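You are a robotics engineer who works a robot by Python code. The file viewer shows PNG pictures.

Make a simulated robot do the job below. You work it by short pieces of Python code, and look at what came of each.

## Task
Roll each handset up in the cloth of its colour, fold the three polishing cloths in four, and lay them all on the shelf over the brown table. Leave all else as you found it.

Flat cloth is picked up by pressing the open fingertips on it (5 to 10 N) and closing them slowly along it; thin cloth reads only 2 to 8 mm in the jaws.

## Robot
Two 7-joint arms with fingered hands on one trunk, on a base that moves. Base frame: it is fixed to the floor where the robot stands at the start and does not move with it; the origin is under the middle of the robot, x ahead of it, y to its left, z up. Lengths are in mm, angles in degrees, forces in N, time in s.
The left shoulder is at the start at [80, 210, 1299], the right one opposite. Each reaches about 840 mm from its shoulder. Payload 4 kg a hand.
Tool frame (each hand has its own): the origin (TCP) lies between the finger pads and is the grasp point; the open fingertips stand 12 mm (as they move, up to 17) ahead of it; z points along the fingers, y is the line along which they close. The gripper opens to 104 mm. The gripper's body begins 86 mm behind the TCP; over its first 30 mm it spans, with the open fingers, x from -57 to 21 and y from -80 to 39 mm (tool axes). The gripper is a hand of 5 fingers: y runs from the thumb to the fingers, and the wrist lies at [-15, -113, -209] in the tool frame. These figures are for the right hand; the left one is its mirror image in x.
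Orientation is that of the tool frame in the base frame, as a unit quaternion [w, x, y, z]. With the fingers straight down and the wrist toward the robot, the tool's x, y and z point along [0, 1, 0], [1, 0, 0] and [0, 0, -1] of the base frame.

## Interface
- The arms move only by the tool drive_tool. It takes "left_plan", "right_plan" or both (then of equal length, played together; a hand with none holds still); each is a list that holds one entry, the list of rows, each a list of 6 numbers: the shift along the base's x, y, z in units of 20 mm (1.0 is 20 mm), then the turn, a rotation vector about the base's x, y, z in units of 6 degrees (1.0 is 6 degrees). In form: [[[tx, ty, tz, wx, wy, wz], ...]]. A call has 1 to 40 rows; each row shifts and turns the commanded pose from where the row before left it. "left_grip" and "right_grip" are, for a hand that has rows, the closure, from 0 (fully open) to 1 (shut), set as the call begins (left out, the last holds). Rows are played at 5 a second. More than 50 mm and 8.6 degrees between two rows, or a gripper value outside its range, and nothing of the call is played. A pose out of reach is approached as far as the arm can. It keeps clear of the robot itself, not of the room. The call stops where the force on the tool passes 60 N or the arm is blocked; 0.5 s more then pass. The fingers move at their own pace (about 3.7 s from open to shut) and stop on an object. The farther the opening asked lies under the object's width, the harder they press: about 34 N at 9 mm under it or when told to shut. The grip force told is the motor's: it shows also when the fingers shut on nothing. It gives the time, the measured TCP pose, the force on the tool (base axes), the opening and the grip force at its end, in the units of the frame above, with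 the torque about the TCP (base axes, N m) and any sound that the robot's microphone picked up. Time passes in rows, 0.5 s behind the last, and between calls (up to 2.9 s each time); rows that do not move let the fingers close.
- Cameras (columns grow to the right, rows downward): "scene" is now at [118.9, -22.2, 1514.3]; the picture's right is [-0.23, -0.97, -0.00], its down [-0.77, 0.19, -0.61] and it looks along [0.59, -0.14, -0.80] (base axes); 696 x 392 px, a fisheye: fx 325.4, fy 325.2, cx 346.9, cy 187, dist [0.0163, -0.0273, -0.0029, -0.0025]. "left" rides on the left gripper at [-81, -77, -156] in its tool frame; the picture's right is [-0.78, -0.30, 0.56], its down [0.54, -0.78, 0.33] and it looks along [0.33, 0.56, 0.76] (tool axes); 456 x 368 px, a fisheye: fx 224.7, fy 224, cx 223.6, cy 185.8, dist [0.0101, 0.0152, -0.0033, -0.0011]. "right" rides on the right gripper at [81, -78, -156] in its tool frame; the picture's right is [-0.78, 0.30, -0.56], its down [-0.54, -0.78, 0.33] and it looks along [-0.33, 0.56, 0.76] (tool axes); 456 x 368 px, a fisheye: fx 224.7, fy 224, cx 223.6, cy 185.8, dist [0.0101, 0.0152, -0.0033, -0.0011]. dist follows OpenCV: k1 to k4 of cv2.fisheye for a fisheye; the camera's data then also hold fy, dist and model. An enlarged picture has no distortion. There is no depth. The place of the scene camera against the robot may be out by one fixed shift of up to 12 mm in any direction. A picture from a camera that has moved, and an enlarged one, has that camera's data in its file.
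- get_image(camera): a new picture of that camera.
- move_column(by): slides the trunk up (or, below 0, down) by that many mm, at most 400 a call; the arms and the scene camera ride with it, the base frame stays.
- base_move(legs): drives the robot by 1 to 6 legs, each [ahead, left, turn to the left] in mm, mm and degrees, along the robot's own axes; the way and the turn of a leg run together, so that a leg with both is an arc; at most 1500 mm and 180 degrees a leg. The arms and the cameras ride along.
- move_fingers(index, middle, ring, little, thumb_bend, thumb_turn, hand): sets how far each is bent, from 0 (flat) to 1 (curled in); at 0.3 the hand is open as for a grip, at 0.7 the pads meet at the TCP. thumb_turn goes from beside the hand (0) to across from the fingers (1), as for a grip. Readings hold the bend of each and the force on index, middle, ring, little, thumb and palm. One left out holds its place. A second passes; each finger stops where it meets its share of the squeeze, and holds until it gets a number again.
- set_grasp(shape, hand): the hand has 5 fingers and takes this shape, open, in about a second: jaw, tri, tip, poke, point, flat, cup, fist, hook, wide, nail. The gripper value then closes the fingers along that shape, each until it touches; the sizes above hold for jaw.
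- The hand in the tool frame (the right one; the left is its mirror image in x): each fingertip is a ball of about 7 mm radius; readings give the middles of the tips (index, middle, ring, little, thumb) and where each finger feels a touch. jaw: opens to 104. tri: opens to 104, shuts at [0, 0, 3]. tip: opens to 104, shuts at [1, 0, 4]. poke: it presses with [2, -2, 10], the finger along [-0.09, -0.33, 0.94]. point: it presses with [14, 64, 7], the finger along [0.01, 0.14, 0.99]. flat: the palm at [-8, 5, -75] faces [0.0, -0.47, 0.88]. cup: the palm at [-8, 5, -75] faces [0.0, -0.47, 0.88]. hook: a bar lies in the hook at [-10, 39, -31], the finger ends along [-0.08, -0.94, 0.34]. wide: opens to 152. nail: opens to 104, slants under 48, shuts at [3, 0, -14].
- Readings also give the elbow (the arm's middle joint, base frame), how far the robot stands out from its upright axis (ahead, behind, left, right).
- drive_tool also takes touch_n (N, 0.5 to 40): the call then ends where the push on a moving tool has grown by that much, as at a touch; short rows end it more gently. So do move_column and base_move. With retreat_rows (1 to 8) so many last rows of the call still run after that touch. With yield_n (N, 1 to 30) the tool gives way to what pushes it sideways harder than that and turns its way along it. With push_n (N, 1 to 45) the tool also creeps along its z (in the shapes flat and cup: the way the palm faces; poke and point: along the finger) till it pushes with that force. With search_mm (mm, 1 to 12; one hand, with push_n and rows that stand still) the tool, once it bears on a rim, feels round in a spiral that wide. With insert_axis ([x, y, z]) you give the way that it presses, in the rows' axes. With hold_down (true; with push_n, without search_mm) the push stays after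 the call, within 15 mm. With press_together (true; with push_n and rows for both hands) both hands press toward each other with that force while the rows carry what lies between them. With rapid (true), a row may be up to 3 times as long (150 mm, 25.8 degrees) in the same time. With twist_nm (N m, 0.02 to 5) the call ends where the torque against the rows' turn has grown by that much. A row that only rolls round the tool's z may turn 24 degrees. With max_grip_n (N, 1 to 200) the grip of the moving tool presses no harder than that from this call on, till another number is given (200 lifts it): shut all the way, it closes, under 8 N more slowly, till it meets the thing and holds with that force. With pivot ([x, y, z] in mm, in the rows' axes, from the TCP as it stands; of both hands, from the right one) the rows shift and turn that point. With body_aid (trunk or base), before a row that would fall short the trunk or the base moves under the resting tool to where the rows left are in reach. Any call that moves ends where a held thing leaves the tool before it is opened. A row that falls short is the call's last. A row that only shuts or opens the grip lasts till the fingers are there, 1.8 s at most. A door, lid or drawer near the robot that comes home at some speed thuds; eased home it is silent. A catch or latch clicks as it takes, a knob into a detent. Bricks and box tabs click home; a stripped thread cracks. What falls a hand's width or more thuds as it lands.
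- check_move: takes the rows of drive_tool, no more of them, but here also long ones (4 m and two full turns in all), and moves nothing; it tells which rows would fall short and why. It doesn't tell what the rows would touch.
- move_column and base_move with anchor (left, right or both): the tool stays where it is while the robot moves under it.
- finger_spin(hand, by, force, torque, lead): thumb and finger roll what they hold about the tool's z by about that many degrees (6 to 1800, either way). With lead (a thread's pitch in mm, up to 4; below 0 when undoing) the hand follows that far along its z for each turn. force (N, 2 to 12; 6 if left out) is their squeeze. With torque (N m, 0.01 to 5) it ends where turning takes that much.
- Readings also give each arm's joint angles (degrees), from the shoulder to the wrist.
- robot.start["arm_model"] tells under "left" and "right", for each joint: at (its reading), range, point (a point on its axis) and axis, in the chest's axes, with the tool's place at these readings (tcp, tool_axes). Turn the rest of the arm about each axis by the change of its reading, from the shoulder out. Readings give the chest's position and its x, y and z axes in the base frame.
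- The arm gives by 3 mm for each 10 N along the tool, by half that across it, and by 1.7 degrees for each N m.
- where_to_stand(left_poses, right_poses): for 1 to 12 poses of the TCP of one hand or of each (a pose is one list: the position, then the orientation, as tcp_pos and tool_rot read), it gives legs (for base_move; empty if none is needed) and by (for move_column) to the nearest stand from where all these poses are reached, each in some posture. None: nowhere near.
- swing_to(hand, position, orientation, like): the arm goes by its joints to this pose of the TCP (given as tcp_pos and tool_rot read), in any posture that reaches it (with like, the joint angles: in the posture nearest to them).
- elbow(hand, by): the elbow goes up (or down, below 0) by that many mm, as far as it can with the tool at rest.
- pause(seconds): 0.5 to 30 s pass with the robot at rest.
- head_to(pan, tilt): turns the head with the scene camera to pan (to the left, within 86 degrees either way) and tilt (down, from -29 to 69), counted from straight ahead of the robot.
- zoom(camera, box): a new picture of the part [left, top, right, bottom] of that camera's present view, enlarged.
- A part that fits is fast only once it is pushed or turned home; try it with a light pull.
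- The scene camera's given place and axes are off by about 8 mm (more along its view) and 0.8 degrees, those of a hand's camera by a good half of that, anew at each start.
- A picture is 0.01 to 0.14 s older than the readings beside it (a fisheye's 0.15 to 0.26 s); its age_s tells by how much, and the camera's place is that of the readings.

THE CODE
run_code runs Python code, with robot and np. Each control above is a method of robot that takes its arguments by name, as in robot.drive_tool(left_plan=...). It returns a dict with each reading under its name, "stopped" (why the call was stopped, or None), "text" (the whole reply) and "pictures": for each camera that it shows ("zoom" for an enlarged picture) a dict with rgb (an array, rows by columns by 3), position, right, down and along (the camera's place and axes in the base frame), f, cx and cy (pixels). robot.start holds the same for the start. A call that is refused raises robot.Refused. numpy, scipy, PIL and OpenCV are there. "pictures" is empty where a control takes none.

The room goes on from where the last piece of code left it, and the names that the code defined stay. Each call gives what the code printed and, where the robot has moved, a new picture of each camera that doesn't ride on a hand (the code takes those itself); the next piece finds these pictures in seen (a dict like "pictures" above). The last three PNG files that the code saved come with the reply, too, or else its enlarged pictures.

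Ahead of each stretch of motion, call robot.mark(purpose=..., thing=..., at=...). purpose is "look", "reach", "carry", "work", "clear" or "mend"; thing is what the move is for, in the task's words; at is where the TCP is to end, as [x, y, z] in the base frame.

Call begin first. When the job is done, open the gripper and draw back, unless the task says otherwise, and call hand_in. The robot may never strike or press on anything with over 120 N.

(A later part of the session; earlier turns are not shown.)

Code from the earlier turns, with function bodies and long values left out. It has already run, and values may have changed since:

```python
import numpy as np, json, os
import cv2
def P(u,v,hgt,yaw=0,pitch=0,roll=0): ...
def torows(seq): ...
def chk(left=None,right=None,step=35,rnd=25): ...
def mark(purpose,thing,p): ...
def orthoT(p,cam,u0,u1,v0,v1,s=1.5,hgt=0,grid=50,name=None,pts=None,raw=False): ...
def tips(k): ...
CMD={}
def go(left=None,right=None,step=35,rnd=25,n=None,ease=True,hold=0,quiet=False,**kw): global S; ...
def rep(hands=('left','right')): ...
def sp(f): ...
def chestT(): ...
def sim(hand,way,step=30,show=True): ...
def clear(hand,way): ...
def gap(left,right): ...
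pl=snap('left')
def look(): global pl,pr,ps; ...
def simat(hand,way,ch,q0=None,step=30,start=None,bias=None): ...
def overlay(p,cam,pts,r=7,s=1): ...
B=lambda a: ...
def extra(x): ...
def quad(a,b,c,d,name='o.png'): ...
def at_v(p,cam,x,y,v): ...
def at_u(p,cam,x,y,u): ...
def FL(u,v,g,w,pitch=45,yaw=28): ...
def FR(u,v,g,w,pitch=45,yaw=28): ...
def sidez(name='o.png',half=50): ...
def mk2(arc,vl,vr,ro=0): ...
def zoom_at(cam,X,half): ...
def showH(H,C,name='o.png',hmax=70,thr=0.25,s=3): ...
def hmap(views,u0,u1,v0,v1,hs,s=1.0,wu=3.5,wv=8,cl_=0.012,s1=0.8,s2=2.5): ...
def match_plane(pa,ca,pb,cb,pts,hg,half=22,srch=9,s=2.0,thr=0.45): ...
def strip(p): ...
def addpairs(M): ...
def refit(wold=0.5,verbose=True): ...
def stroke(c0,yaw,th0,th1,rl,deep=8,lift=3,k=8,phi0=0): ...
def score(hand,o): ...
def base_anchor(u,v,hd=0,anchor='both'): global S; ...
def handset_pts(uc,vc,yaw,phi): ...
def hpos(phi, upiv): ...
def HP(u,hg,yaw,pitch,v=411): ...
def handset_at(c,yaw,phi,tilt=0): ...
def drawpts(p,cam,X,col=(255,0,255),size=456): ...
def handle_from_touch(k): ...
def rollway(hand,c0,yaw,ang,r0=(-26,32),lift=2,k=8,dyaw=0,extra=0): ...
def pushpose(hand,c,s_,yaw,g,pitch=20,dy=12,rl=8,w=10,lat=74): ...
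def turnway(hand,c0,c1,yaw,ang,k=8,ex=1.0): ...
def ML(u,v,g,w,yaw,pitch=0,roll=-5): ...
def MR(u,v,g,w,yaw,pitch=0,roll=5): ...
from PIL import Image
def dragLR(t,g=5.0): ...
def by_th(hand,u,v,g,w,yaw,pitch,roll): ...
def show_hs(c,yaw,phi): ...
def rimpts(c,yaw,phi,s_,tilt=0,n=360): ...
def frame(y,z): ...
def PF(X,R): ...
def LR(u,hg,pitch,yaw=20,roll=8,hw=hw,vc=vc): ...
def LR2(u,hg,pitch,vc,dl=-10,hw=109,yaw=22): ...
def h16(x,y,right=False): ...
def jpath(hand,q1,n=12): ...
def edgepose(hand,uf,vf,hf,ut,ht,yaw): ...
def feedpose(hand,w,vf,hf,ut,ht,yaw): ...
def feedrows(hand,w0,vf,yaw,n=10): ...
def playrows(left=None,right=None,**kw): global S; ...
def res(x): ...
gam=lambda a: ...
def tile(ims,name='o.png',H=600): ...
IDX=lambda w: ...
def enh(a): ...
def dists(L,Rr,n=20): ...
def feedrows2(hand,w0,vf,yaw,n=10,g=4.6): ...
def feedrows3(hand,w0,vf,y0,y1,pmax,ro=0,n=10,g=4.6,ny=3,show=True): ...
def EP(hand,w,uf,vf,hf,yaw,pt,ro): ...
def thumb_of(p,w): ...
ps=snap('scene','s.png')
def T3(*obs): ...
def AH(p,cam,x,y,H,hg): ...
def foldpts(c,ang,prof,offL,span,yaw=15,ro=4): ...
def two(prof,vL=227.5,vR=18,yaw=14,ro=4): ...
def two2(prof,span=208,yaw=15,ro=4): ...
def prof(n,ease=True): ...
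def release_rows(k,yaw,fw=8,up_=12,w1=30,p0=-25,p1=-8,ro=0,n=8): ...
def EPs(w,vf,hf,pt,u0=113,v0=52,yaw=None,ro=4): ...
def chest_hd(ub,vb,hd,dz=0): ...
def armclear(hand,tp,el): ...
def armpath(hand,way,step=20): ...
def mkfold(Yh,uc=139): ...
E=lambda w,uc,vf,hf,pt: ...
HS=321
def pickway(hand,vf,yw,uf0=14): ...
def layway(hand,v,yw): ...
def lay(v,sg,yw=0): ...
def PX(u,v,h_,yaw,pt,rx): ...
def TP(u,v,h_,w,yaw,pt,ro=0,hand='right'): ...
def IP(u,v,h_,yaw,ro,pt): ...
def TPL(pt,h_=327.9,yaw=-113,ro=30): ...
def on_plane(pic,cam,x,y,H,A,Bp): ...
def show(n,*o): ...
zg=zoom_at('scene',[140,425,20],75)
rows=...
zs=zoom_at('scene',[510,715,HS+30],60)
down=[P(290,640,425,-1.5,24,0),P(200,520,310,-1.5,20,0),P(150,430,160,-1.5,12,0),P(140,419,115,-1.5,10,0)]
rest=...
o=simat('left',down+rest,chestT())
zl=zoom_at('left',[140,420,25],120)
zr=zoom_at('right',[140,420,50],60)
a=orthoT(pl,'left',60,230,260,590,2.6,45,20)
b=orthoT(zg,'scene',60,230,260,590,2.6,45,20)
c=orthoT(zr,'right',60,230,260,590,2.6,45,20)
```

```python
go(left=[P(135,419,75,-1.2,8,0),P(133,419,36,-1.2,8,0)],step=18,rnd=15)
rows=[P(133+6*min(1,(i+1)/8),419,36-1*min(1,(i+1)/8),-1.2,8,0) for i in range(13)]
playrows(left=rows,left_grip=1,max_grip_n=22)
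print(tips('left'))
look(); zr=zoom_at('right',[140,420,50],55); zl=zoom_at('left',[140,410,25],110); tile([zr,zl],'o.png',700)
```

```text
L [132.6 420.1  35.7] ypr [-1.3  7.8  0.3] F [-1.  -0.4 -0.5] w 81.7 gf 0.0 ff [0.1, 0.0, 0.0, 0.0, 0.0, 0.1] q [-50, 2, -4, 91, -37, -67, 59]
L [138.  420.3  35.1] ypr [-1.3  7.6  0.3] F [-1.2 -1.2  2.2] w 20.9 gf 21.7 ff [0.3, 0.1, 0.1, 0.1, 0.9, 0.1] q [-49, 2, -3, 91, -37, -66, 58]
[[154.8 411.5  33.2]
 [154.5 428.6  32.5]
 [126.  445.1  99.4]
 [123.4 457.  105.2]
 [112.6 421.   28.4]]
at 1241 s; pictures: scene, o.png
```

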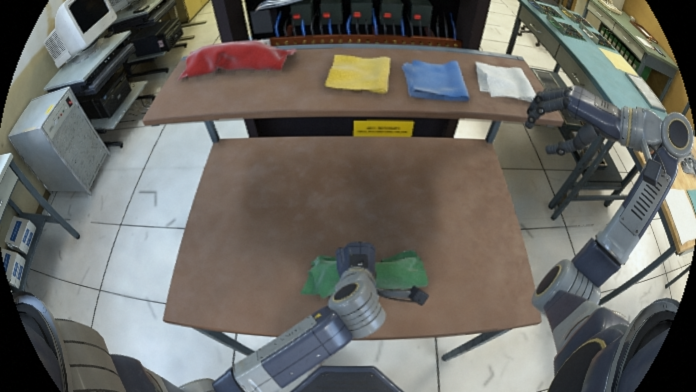

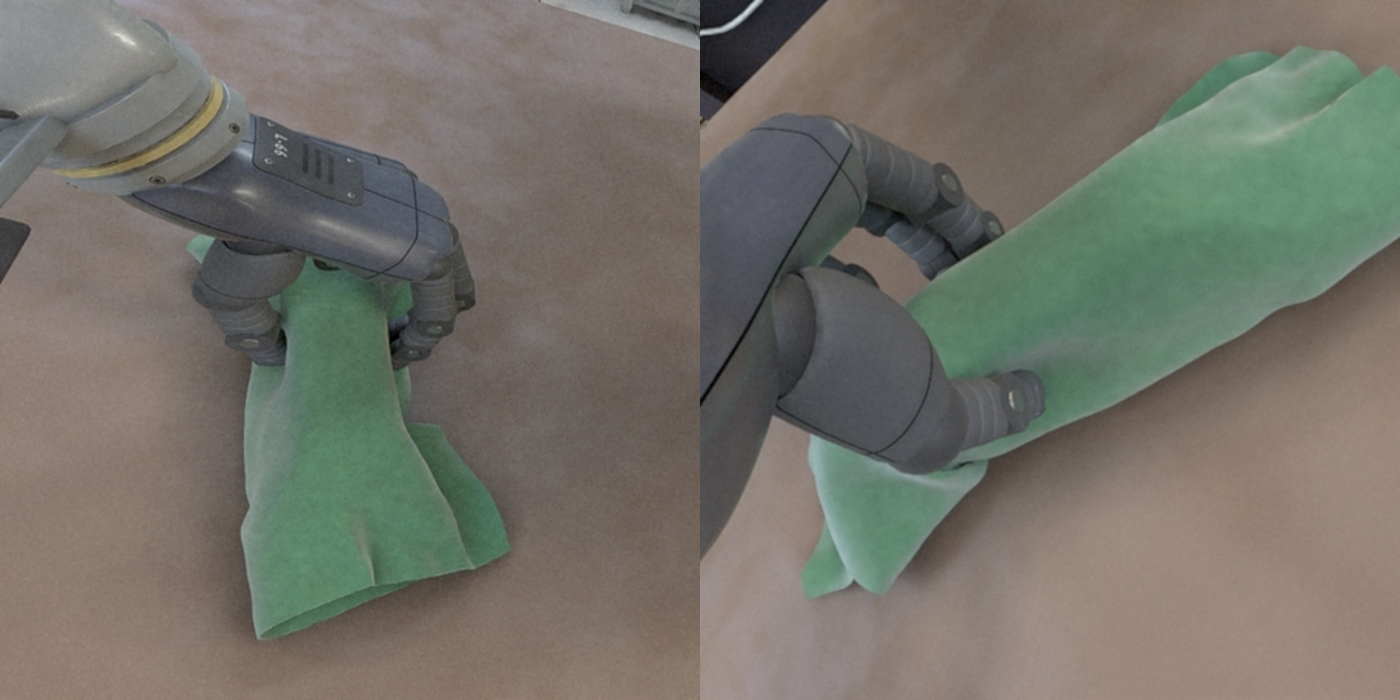

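```python
mark('carry','green handset rolled in its cloth',P(402,712,HS+35))
go(left=[P(140,420,70,-1.2,9,0),P(156,440,150,-1.2,14,0)],step=14,rnd=20,hold=2)
print(tips('left'))
look(); zr=zoom_at('right',[156,430,120],70); zl=zoom_at('left',[156,430,120],135); zs=zoom_at('scene',[156,440,120],90); tile([zr,zl,zs],'o.png',620)
```

```text
L [154.9 441.  149.4] ypr [-1.3 13.8 -0. ] F [-1.2  0.4 -3.3] w 19.0 gf 22.2 ff [0.2, 0.1, 0.1, 0.0, 1.1, 0.1] q [-47, 4, -3, 109, -37, -77, 46]
[[171.2 433.1 149.2]
 [171.6 449.3 148.5]
 [136.1 466.4 211.9]
 [132.9 478.3 217.2]
 [130.4 441.7 140. ]]
at 1244 s; pictures: scene, o.png
```

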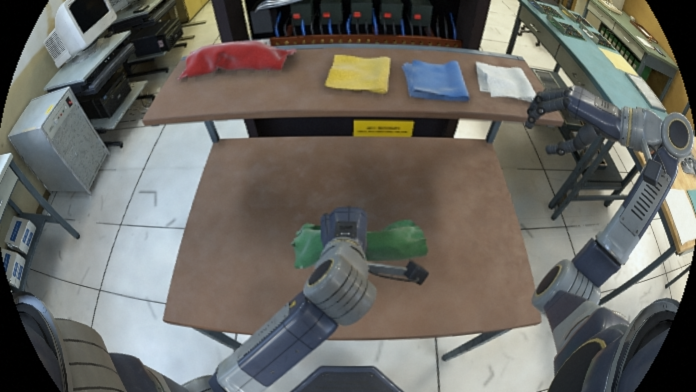

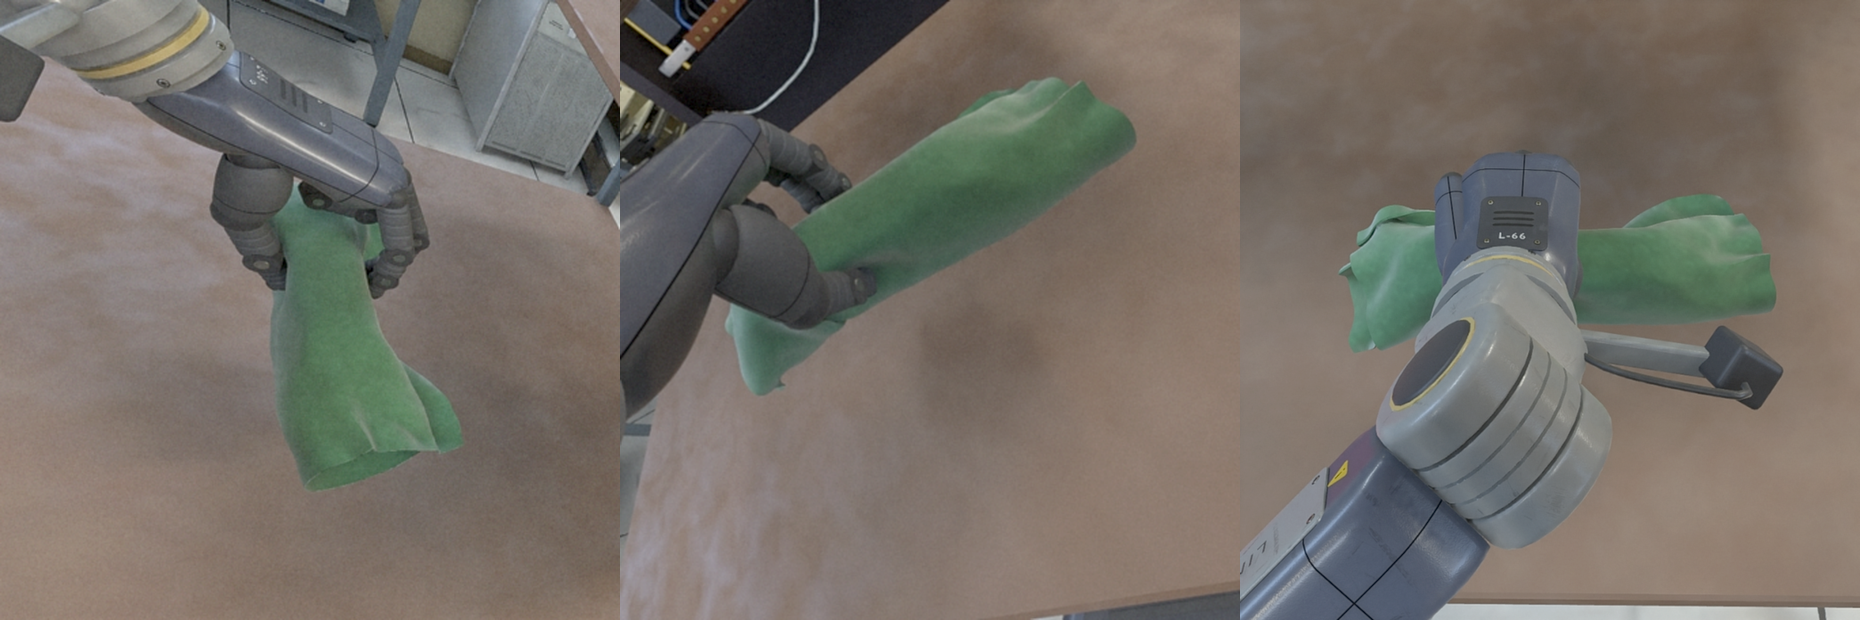

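```python
zs=zoom_at('scene',[470,715,HS+10],75); orthoT(zs,'scene',320,600,490,910,2.4,HS+3,20,name='o2.png')
up=[P(205,570,300,-1.2,22,0),P(250,680,420,-1.2,26,0),P(335,712,HS+95,-1.2,18,0),P(380,712,HS+72,-1.2,11,0)]
sim('left',up+[P(402,712,HS+35,-1.2,8,0)]); clear('left',up)
go(left=up,step=22,rnd=45)
look(); zr=zoom_at('right',[390,700,HS+50],40); zl=zoom_at('left',[385,700,HS+45],135); tile([zr,zl],'o.png',700)
```

```text
end [ -4.  61.  18.  76.  -6. -90. -16.   0.] min [ -47.    4.   -3.   76.  -37. -104.  -18.    0.] max [ -4.  61.  20. 130.  -2. -77.  46.   0.] elbow [ 70.7 648.  329.3]
left clear (shelf, table): {'wrist': (222, 270), 'cam': (196, 258), 'neck': (174, 241), 'back': (120, 198), 'fing': (91, 170)}
L [379.1 713.2 391.8] ypr [-1.3 11.  -0. ] F [-0.9 -1.3 -3.6] w 16.0 gf 21.9 ff [0.3, 0.1, 0.0, 0.0, 1.7, 0.1] q [-5, 62, 20, 84, -7, -96, -18]
at 1250 s; pictures: scene, o2.png, o.png
```

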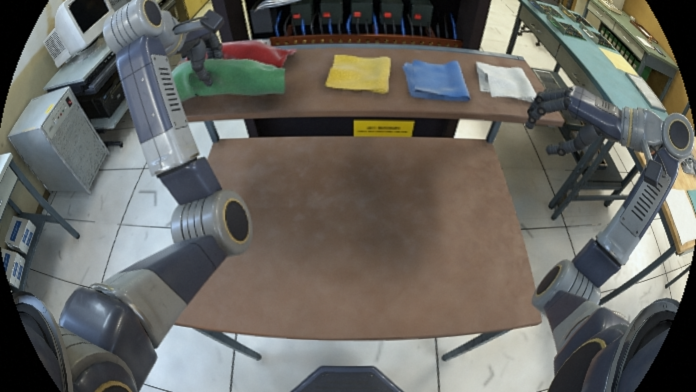

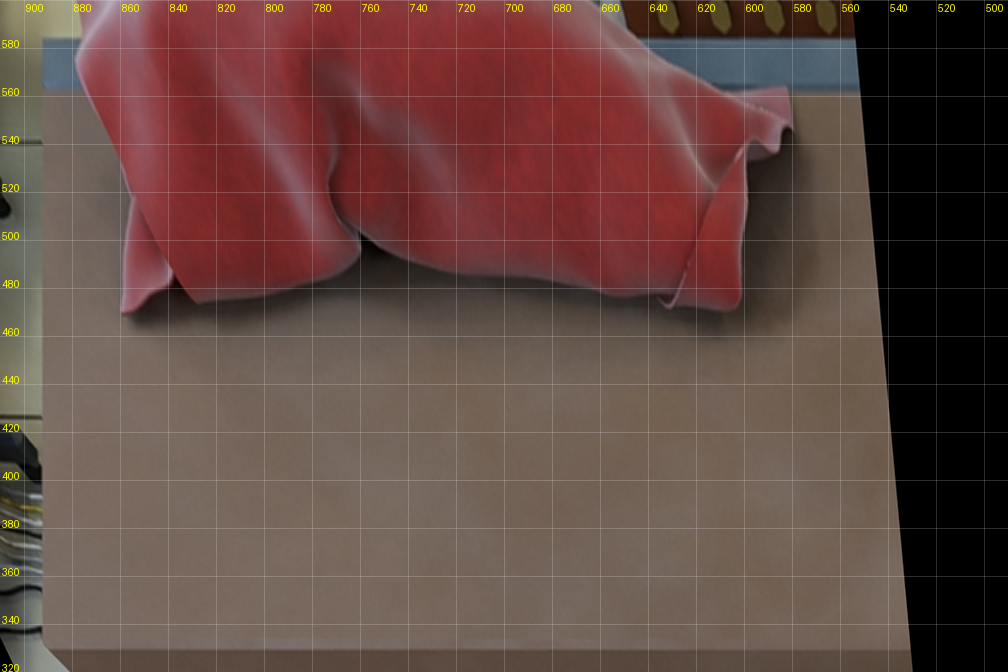

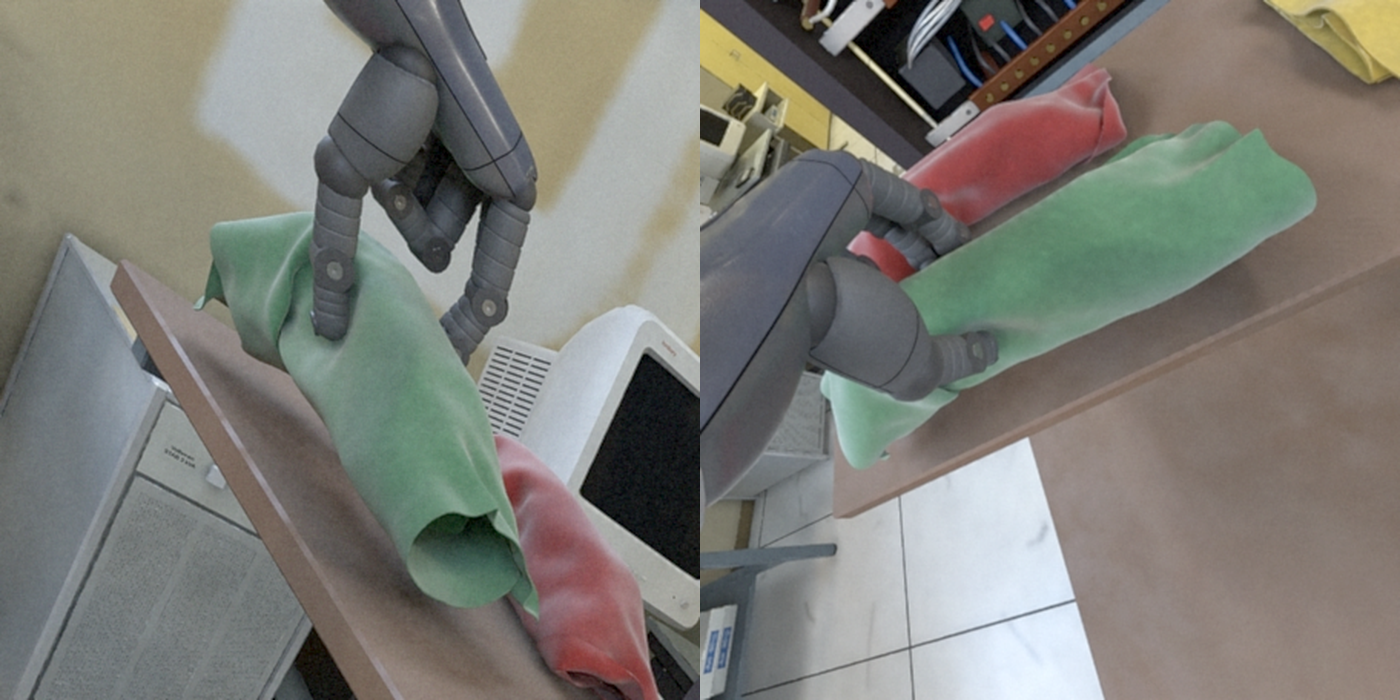

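```python
go(left=[P(397,712,HS+58,-1.2,9,0),P(410,712,HS+46,-1.2,8,0)],step=9,rnd=10)
go(left=[P(412,712,HS+34,-1.2,8,0)],n=6,ease=False,touch_n=5)
print(tips('left')-[0,0,HS])
look(); zr=zoom_at('right',[420,700,HS+35],36); zl=zoom_at('left',[412,700,HS+30],130); tile([zr,zl],'o.png',700)
```

```text
L [409.7 713.5 366.6] ypr [-1.4  7.7  0.1] F [ 0.1  0.2 -3.5] w 15.6 gf 21.8 ff [0.3, 0.1, 0.1, 0.0, 1.6, 0.1] q [-4, 63, 20, 74, -8, -91, -17]
L [411.2 713.5 356.2] ypr [-1.4  7.7 -0. ] F [-1.   0.   0.3] w 15.6 gf 22.2 ff [0.4, 0.2, 0.0, 0.0, 1.5, 0.1] q [-4, 62, 20, 74, -7, -90, -17]
[[426.1 702.5  31.7]
 [428.  721.   32.1]
 [399.2 738.7  99.4]
 [396.6 750.6 105. ]
 [384.6 713.9  27.3]]
at 1253 s; pictures: scene, o.png
```

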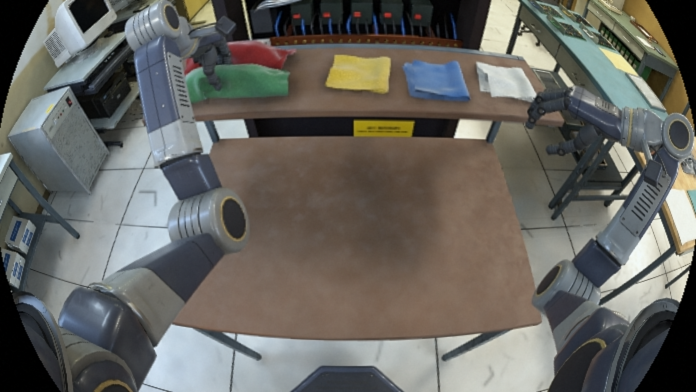

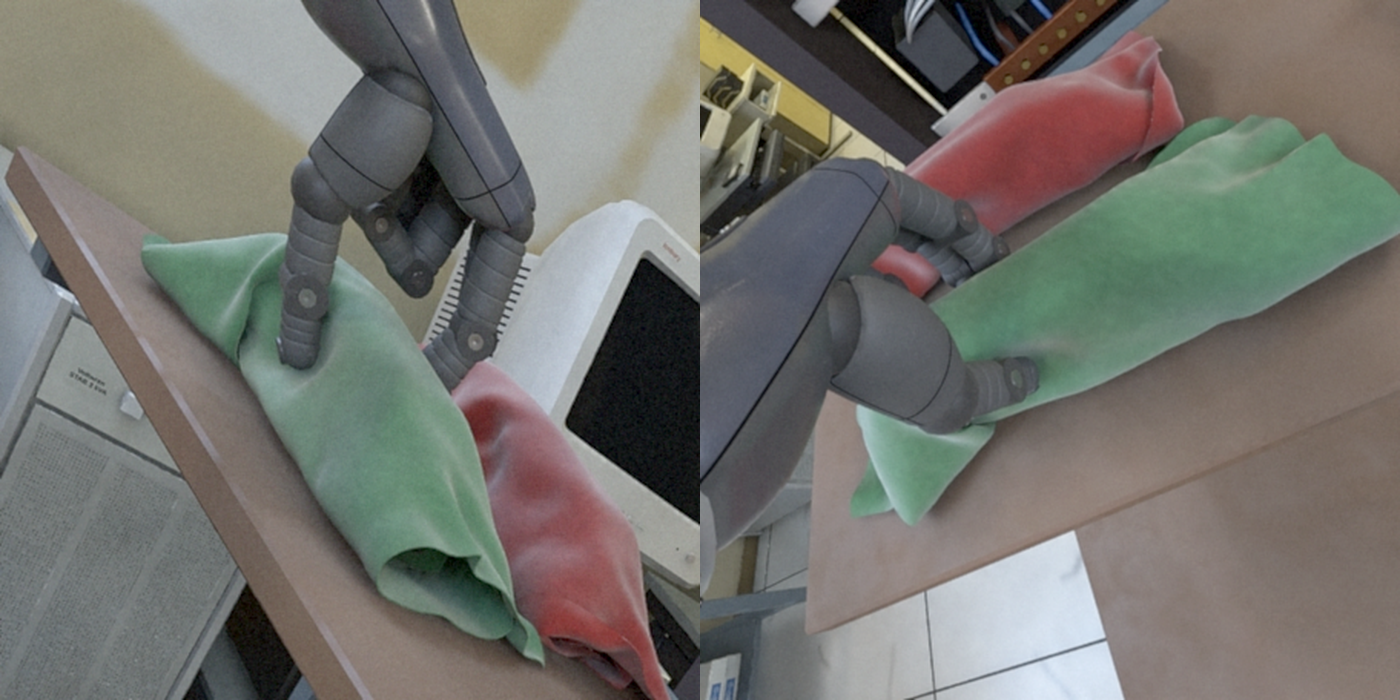

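```python
end=P(200,760,400,-25,26,0)
mark('clear','green handset rolled in its cloth',end)
rows=[P(412-0.7*i,712,HS+34+0.5*i,-1.2,8,0) for i in range(10)]
rows+=[P(u_,712,HS+h_,-1.2,p_,0) for u_,h_,p_ in ((405,45,8.5),(404,57,9),(403,73,11),(400,89,13),(392,102,16))]
tail=[P(372,715,HS+110,-3,19,0),P(342,722,HS+111,-7,21,0),P(306,732,HS+106,-12,23,0),P(270,742,HS+98,-17,25,0),P(238,751,HS+89,-21,26,0),P(214,757,HS+83,-24,26,0),P(203,759,HS+80,-25,26,0),end]
sim('left',rows[9::2]+tail[::2]); r=robot.check_move(left_plan=[torows([CMD['left']]+rows+tail)]); print(r['text'].split('\n')[0])
playrows(left=rows+tail,left_grip=1-80/104)
look(); zr=zoom_at('right',[450,700,HS+25],40); zl=zoom_at('left',[450,712,HS+25],100); zs=zoom_at('scene',[450,712,HS+25],72); tile([zr,zl,zs],'o.png',620)
Image.fromarray(ps['rgb']).resize((1392,784),Image.LANCZOS).save('s.png')
```

```text
end [  24.   44.   20.  115.   48. -115.  -29.    1.] min [  -5.   44.   19.   73.   -8. -115.  -37.    0.] max [ 24.  64.  34. 115.  48. -89. -17.   5.] elbow [ -0.6 741.6 262.8]
every row is in reach
L [198.9 761.4 399.7] ypr [-24.7  25.9   0.1] F [-0.   0.3 -1.4] w 79.0 gf 0.1 ff [0.0, 0.0, 0.1, 0.0, 0.1, 0.0] q [26, 43, 19, 116, 49, -115, -29]
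at 1259 s; pictures: scene, o.png, s.png
```

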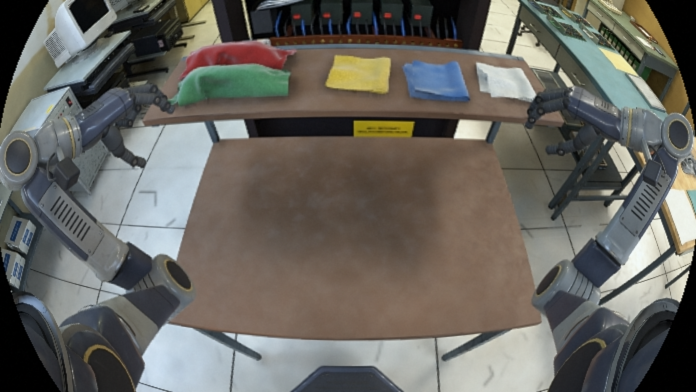

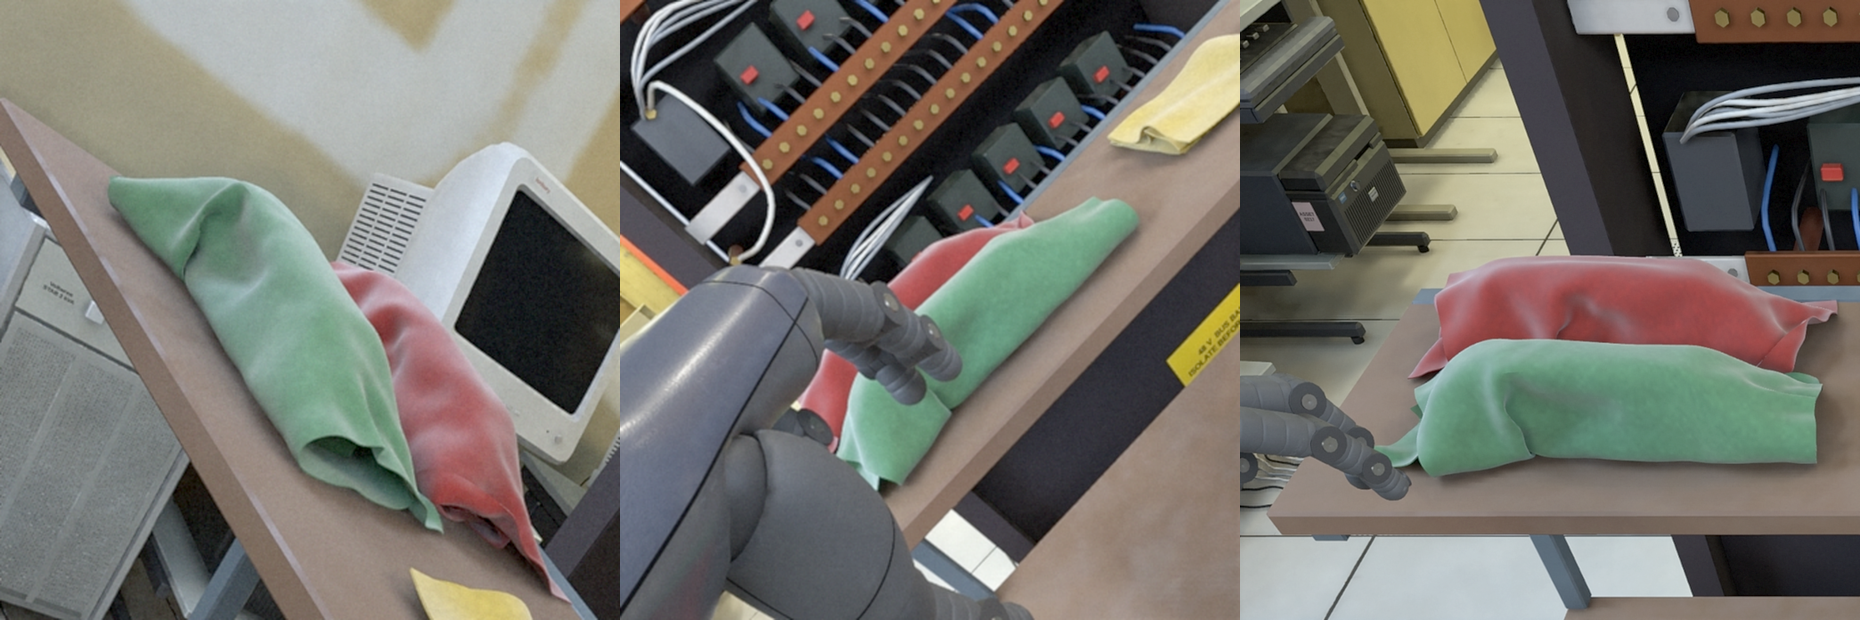

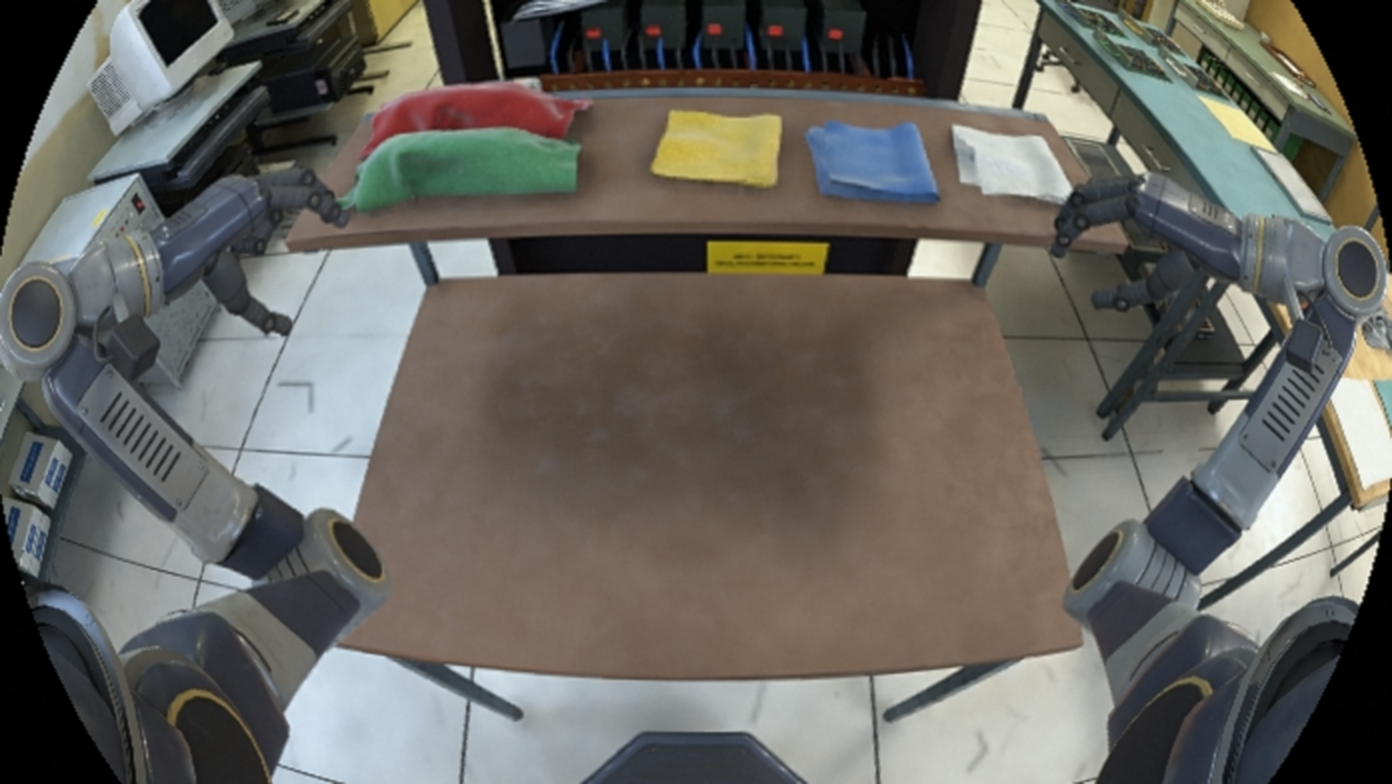

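```python
before=ps['rgb'].astype(float)
S=robot.pause(seconds=5); rep(); look()
zs=[zoom_at('scene',[450,v_,HS+5],42) for v_ in (435,275,110)]
tile(zs,'o.png',620)
zz=zoom_at('scene',[450,270,HS+5],125); orthoT(zz,'scene',320,600,-20,530,2.6,HS+3,20,name='o2.png')
d=np.abs(cv2.GaussianBlur(ps['rgb'].astype(float),(0,0),2)-cv2.GaussianBlur(before,(0,0),2)).max(2)[35:115,160:560]; print('change on shelf',d.max().round(1))
st=robot.start['pictures']['scene']['rgb']; Image.fromarray(st).resize((1392,784),Image.LANCZOS).save('s0.png')
```

```text
L [199.1 761.7 399.7] ypr [-24.7  25.8   0.1] F [-0.1  0.1 -1.7] w 79.0 gf 0.1 ff [0.0, 0.0, 0.1, 0.1, 0.0, 0.0] q [26, 43, 19, 116, 49, -115, -29]
R [213.5 140.  385.4] ypr [49.9 28.2  0.1] F [-1.2 -1.7  1.1] w 40.3 gf 0.0 ff [0.0, 0.0, 0.0, 0.0, 0.0, 0.0] q [42, 47, 4, 93, 74, -114, -44]
change on shelf 11.4
at 1264 s; pictures: scene, o.png, o2.png, s0.png
```

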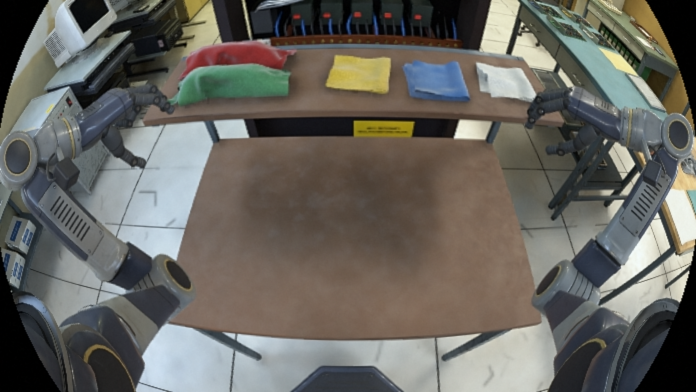

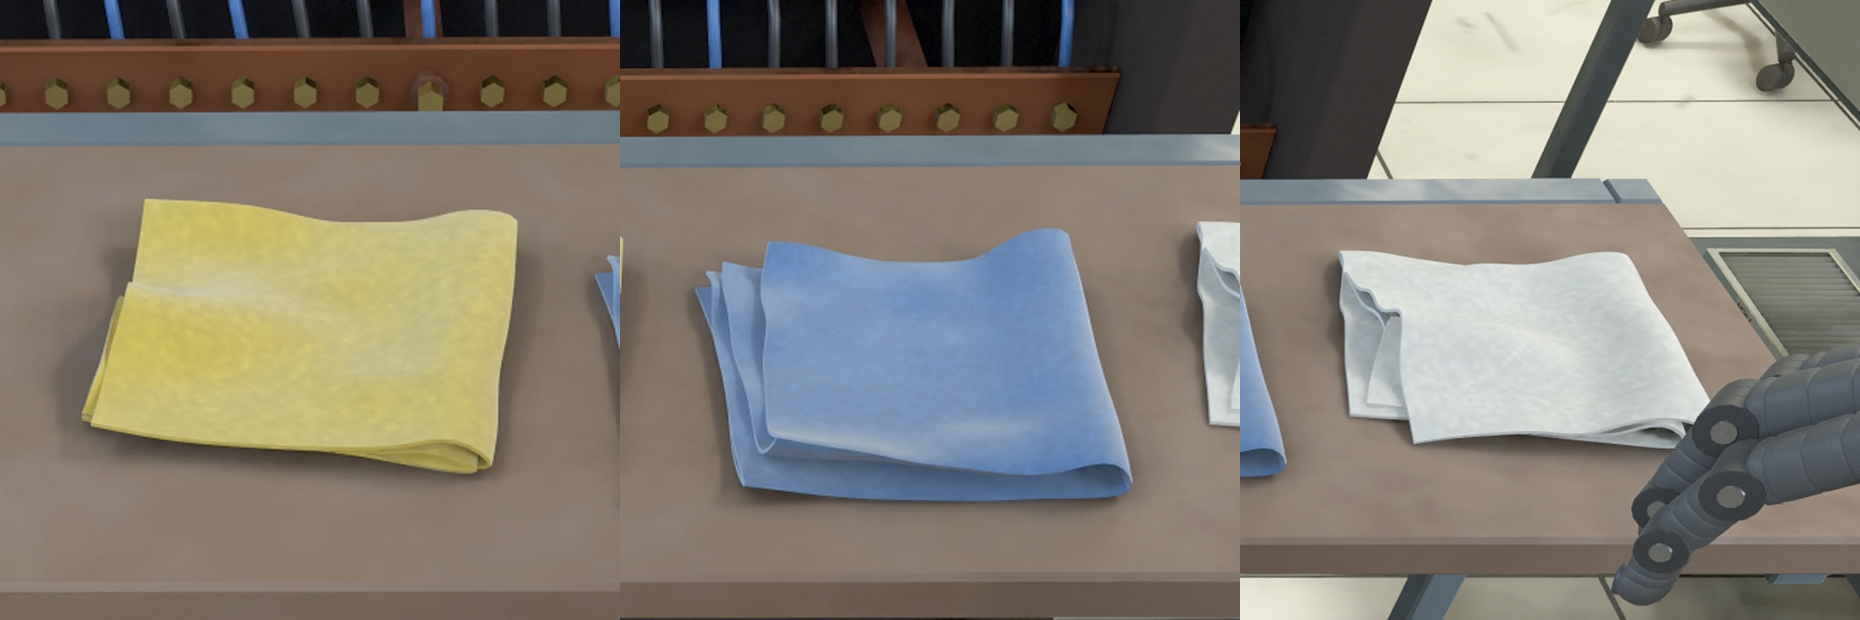

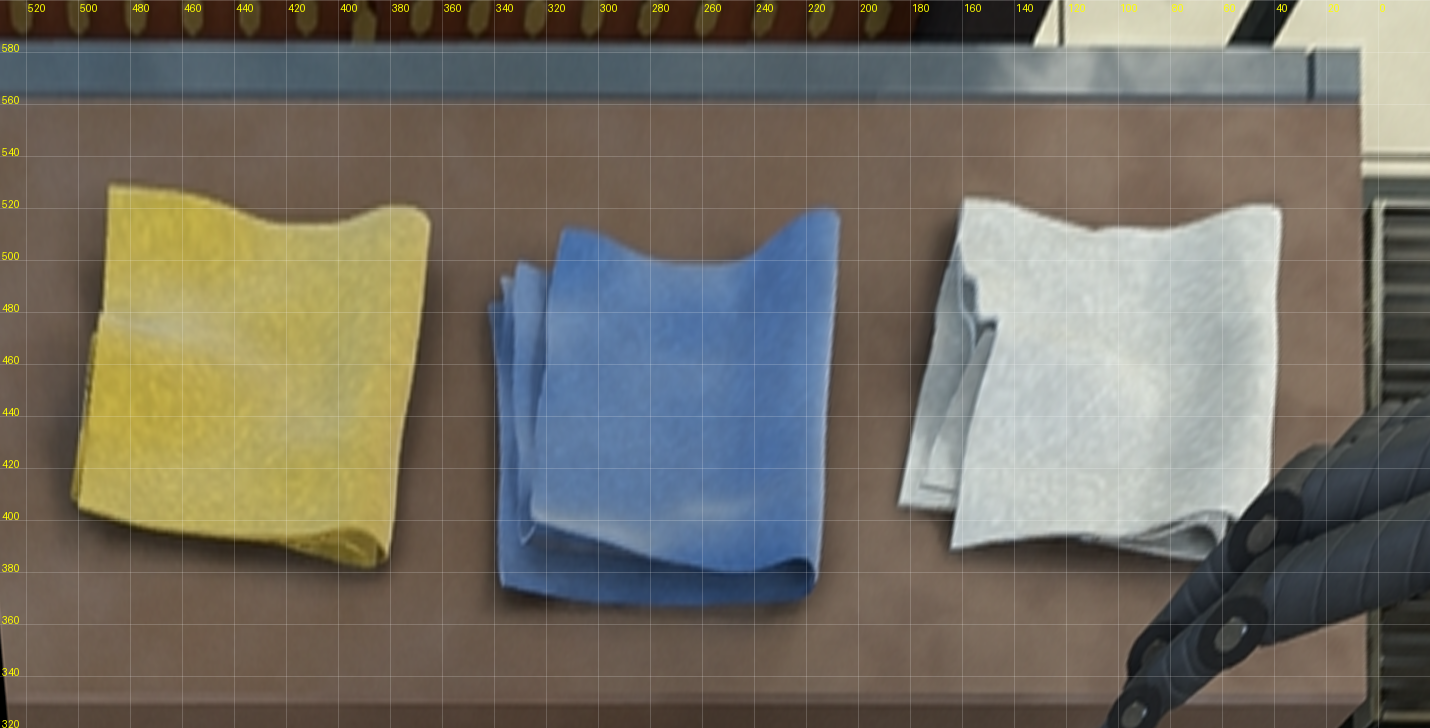

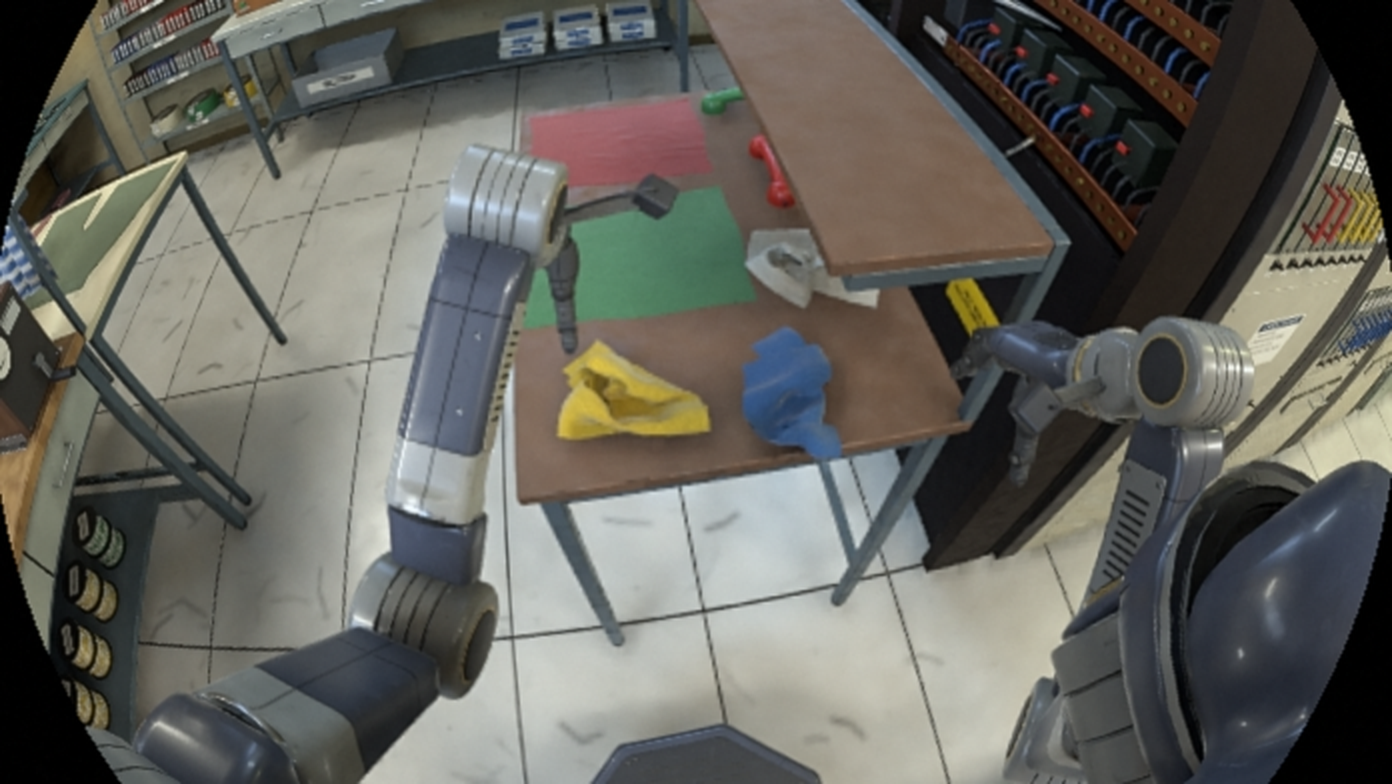

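```python
Lw=[P(165,760,350,-18,30,0)]; Rw=[P(175,140,345,32,30,0)]
sim('left',Lw); sim('right',Rw); clear('left',Lw); clear('right',Rw)
mark('clear','polishing cloths and rolled handsets',Rw[-1])
go(left=Lw,right=Rw,n=10,left_grip=0,right_grip=0)
look(); Image.fromarray(ps['rgb']).resize((1392,784),Image.LANCZOS).save('s.png')
```

```text
end [  24.   23.   25.  127.   52. -105.  -33.    0.] min [  24.   23.   18.  116.   49. -115.  -33.    0.] max [  25.   43.   25.  127.   52. -105.  -29.    0.] elbow [-83.4 704.6 211.2]
end [  44.   29.    8.  113.   67. -106.  -40.    0.] min [  42.   29.    4.   92.   67. -113.  -45.    0.] max [  44.   47.    8.  113.   74. -106.  -40.    0.] elbow [-84.2 161.9 222.2]
left clear (shelf, table): {'wrist': (319, 420), 'cam': (325, 422), 'neck': (268, 408), 'back': (187, 390), 'fing': (147, 376)}
right clear (shelf, table): {'wrist': (253, 414), 'cam': (296, 417), 'neck': (216, 403), 'back': (158, 385), 'fing': (129, 371)}
L [164.3 761.3 349.6] ypr [-17.8  29.8  -0. ] F [-0.   0.5 -1.6] w 103.7 gf 0.0 ff [0.0, 0.0, 0.1, 0.1, 0.0, 0.1] q [33, 22, 16, 127, 54, -103, -31]
R [174.  140.  345.3] ypr [32.  30.2  0.1] F [1.9 0.4 2.6] w 104.1 gf 0.1 ff [0.0, 0.0, 0.0, 0.0, 0.1, 0.0] q [55, 29, -5, 113, 72, -102, -38]
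at 1267 s; pictures: scene, s.png
```

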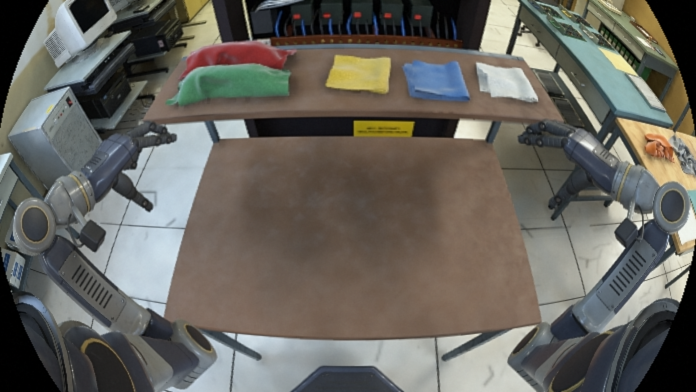

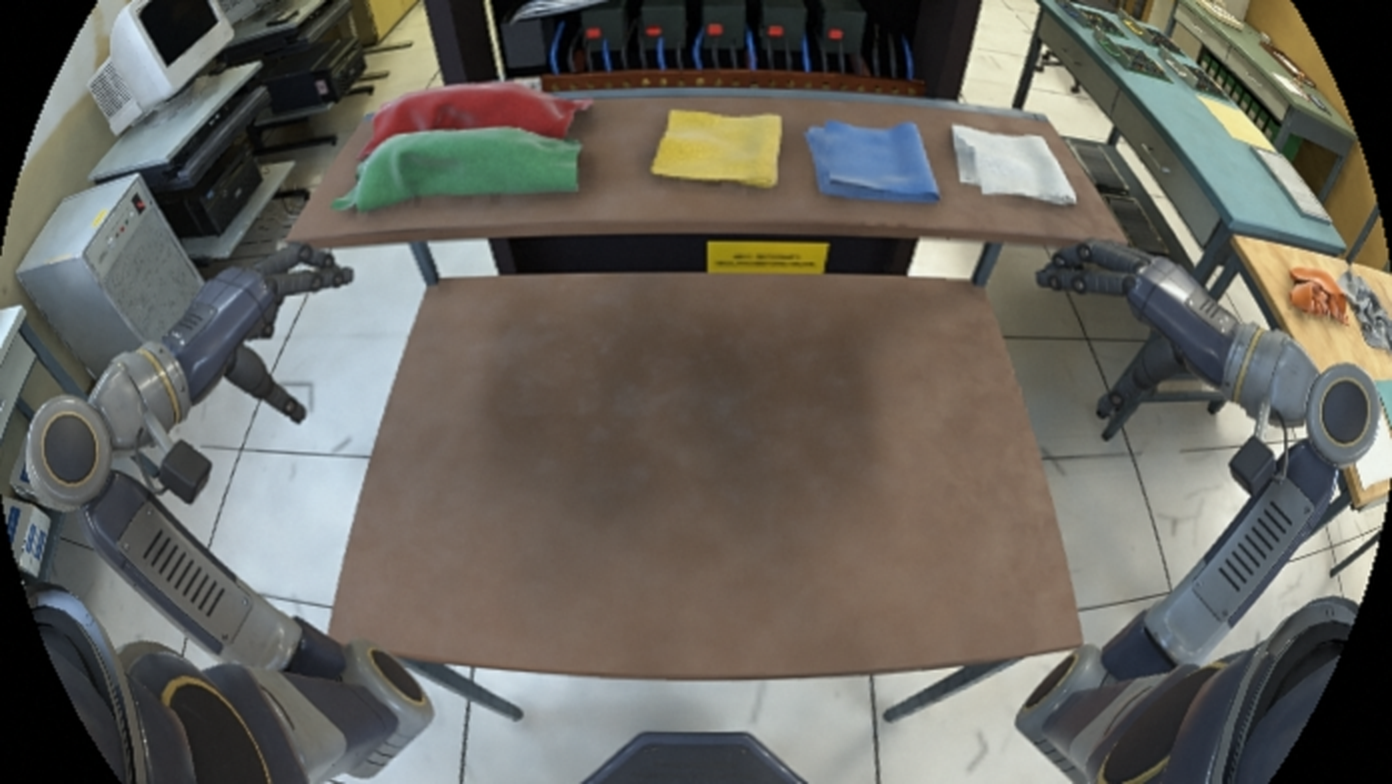

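Request:
hand_in()

```text
Handed in.
```

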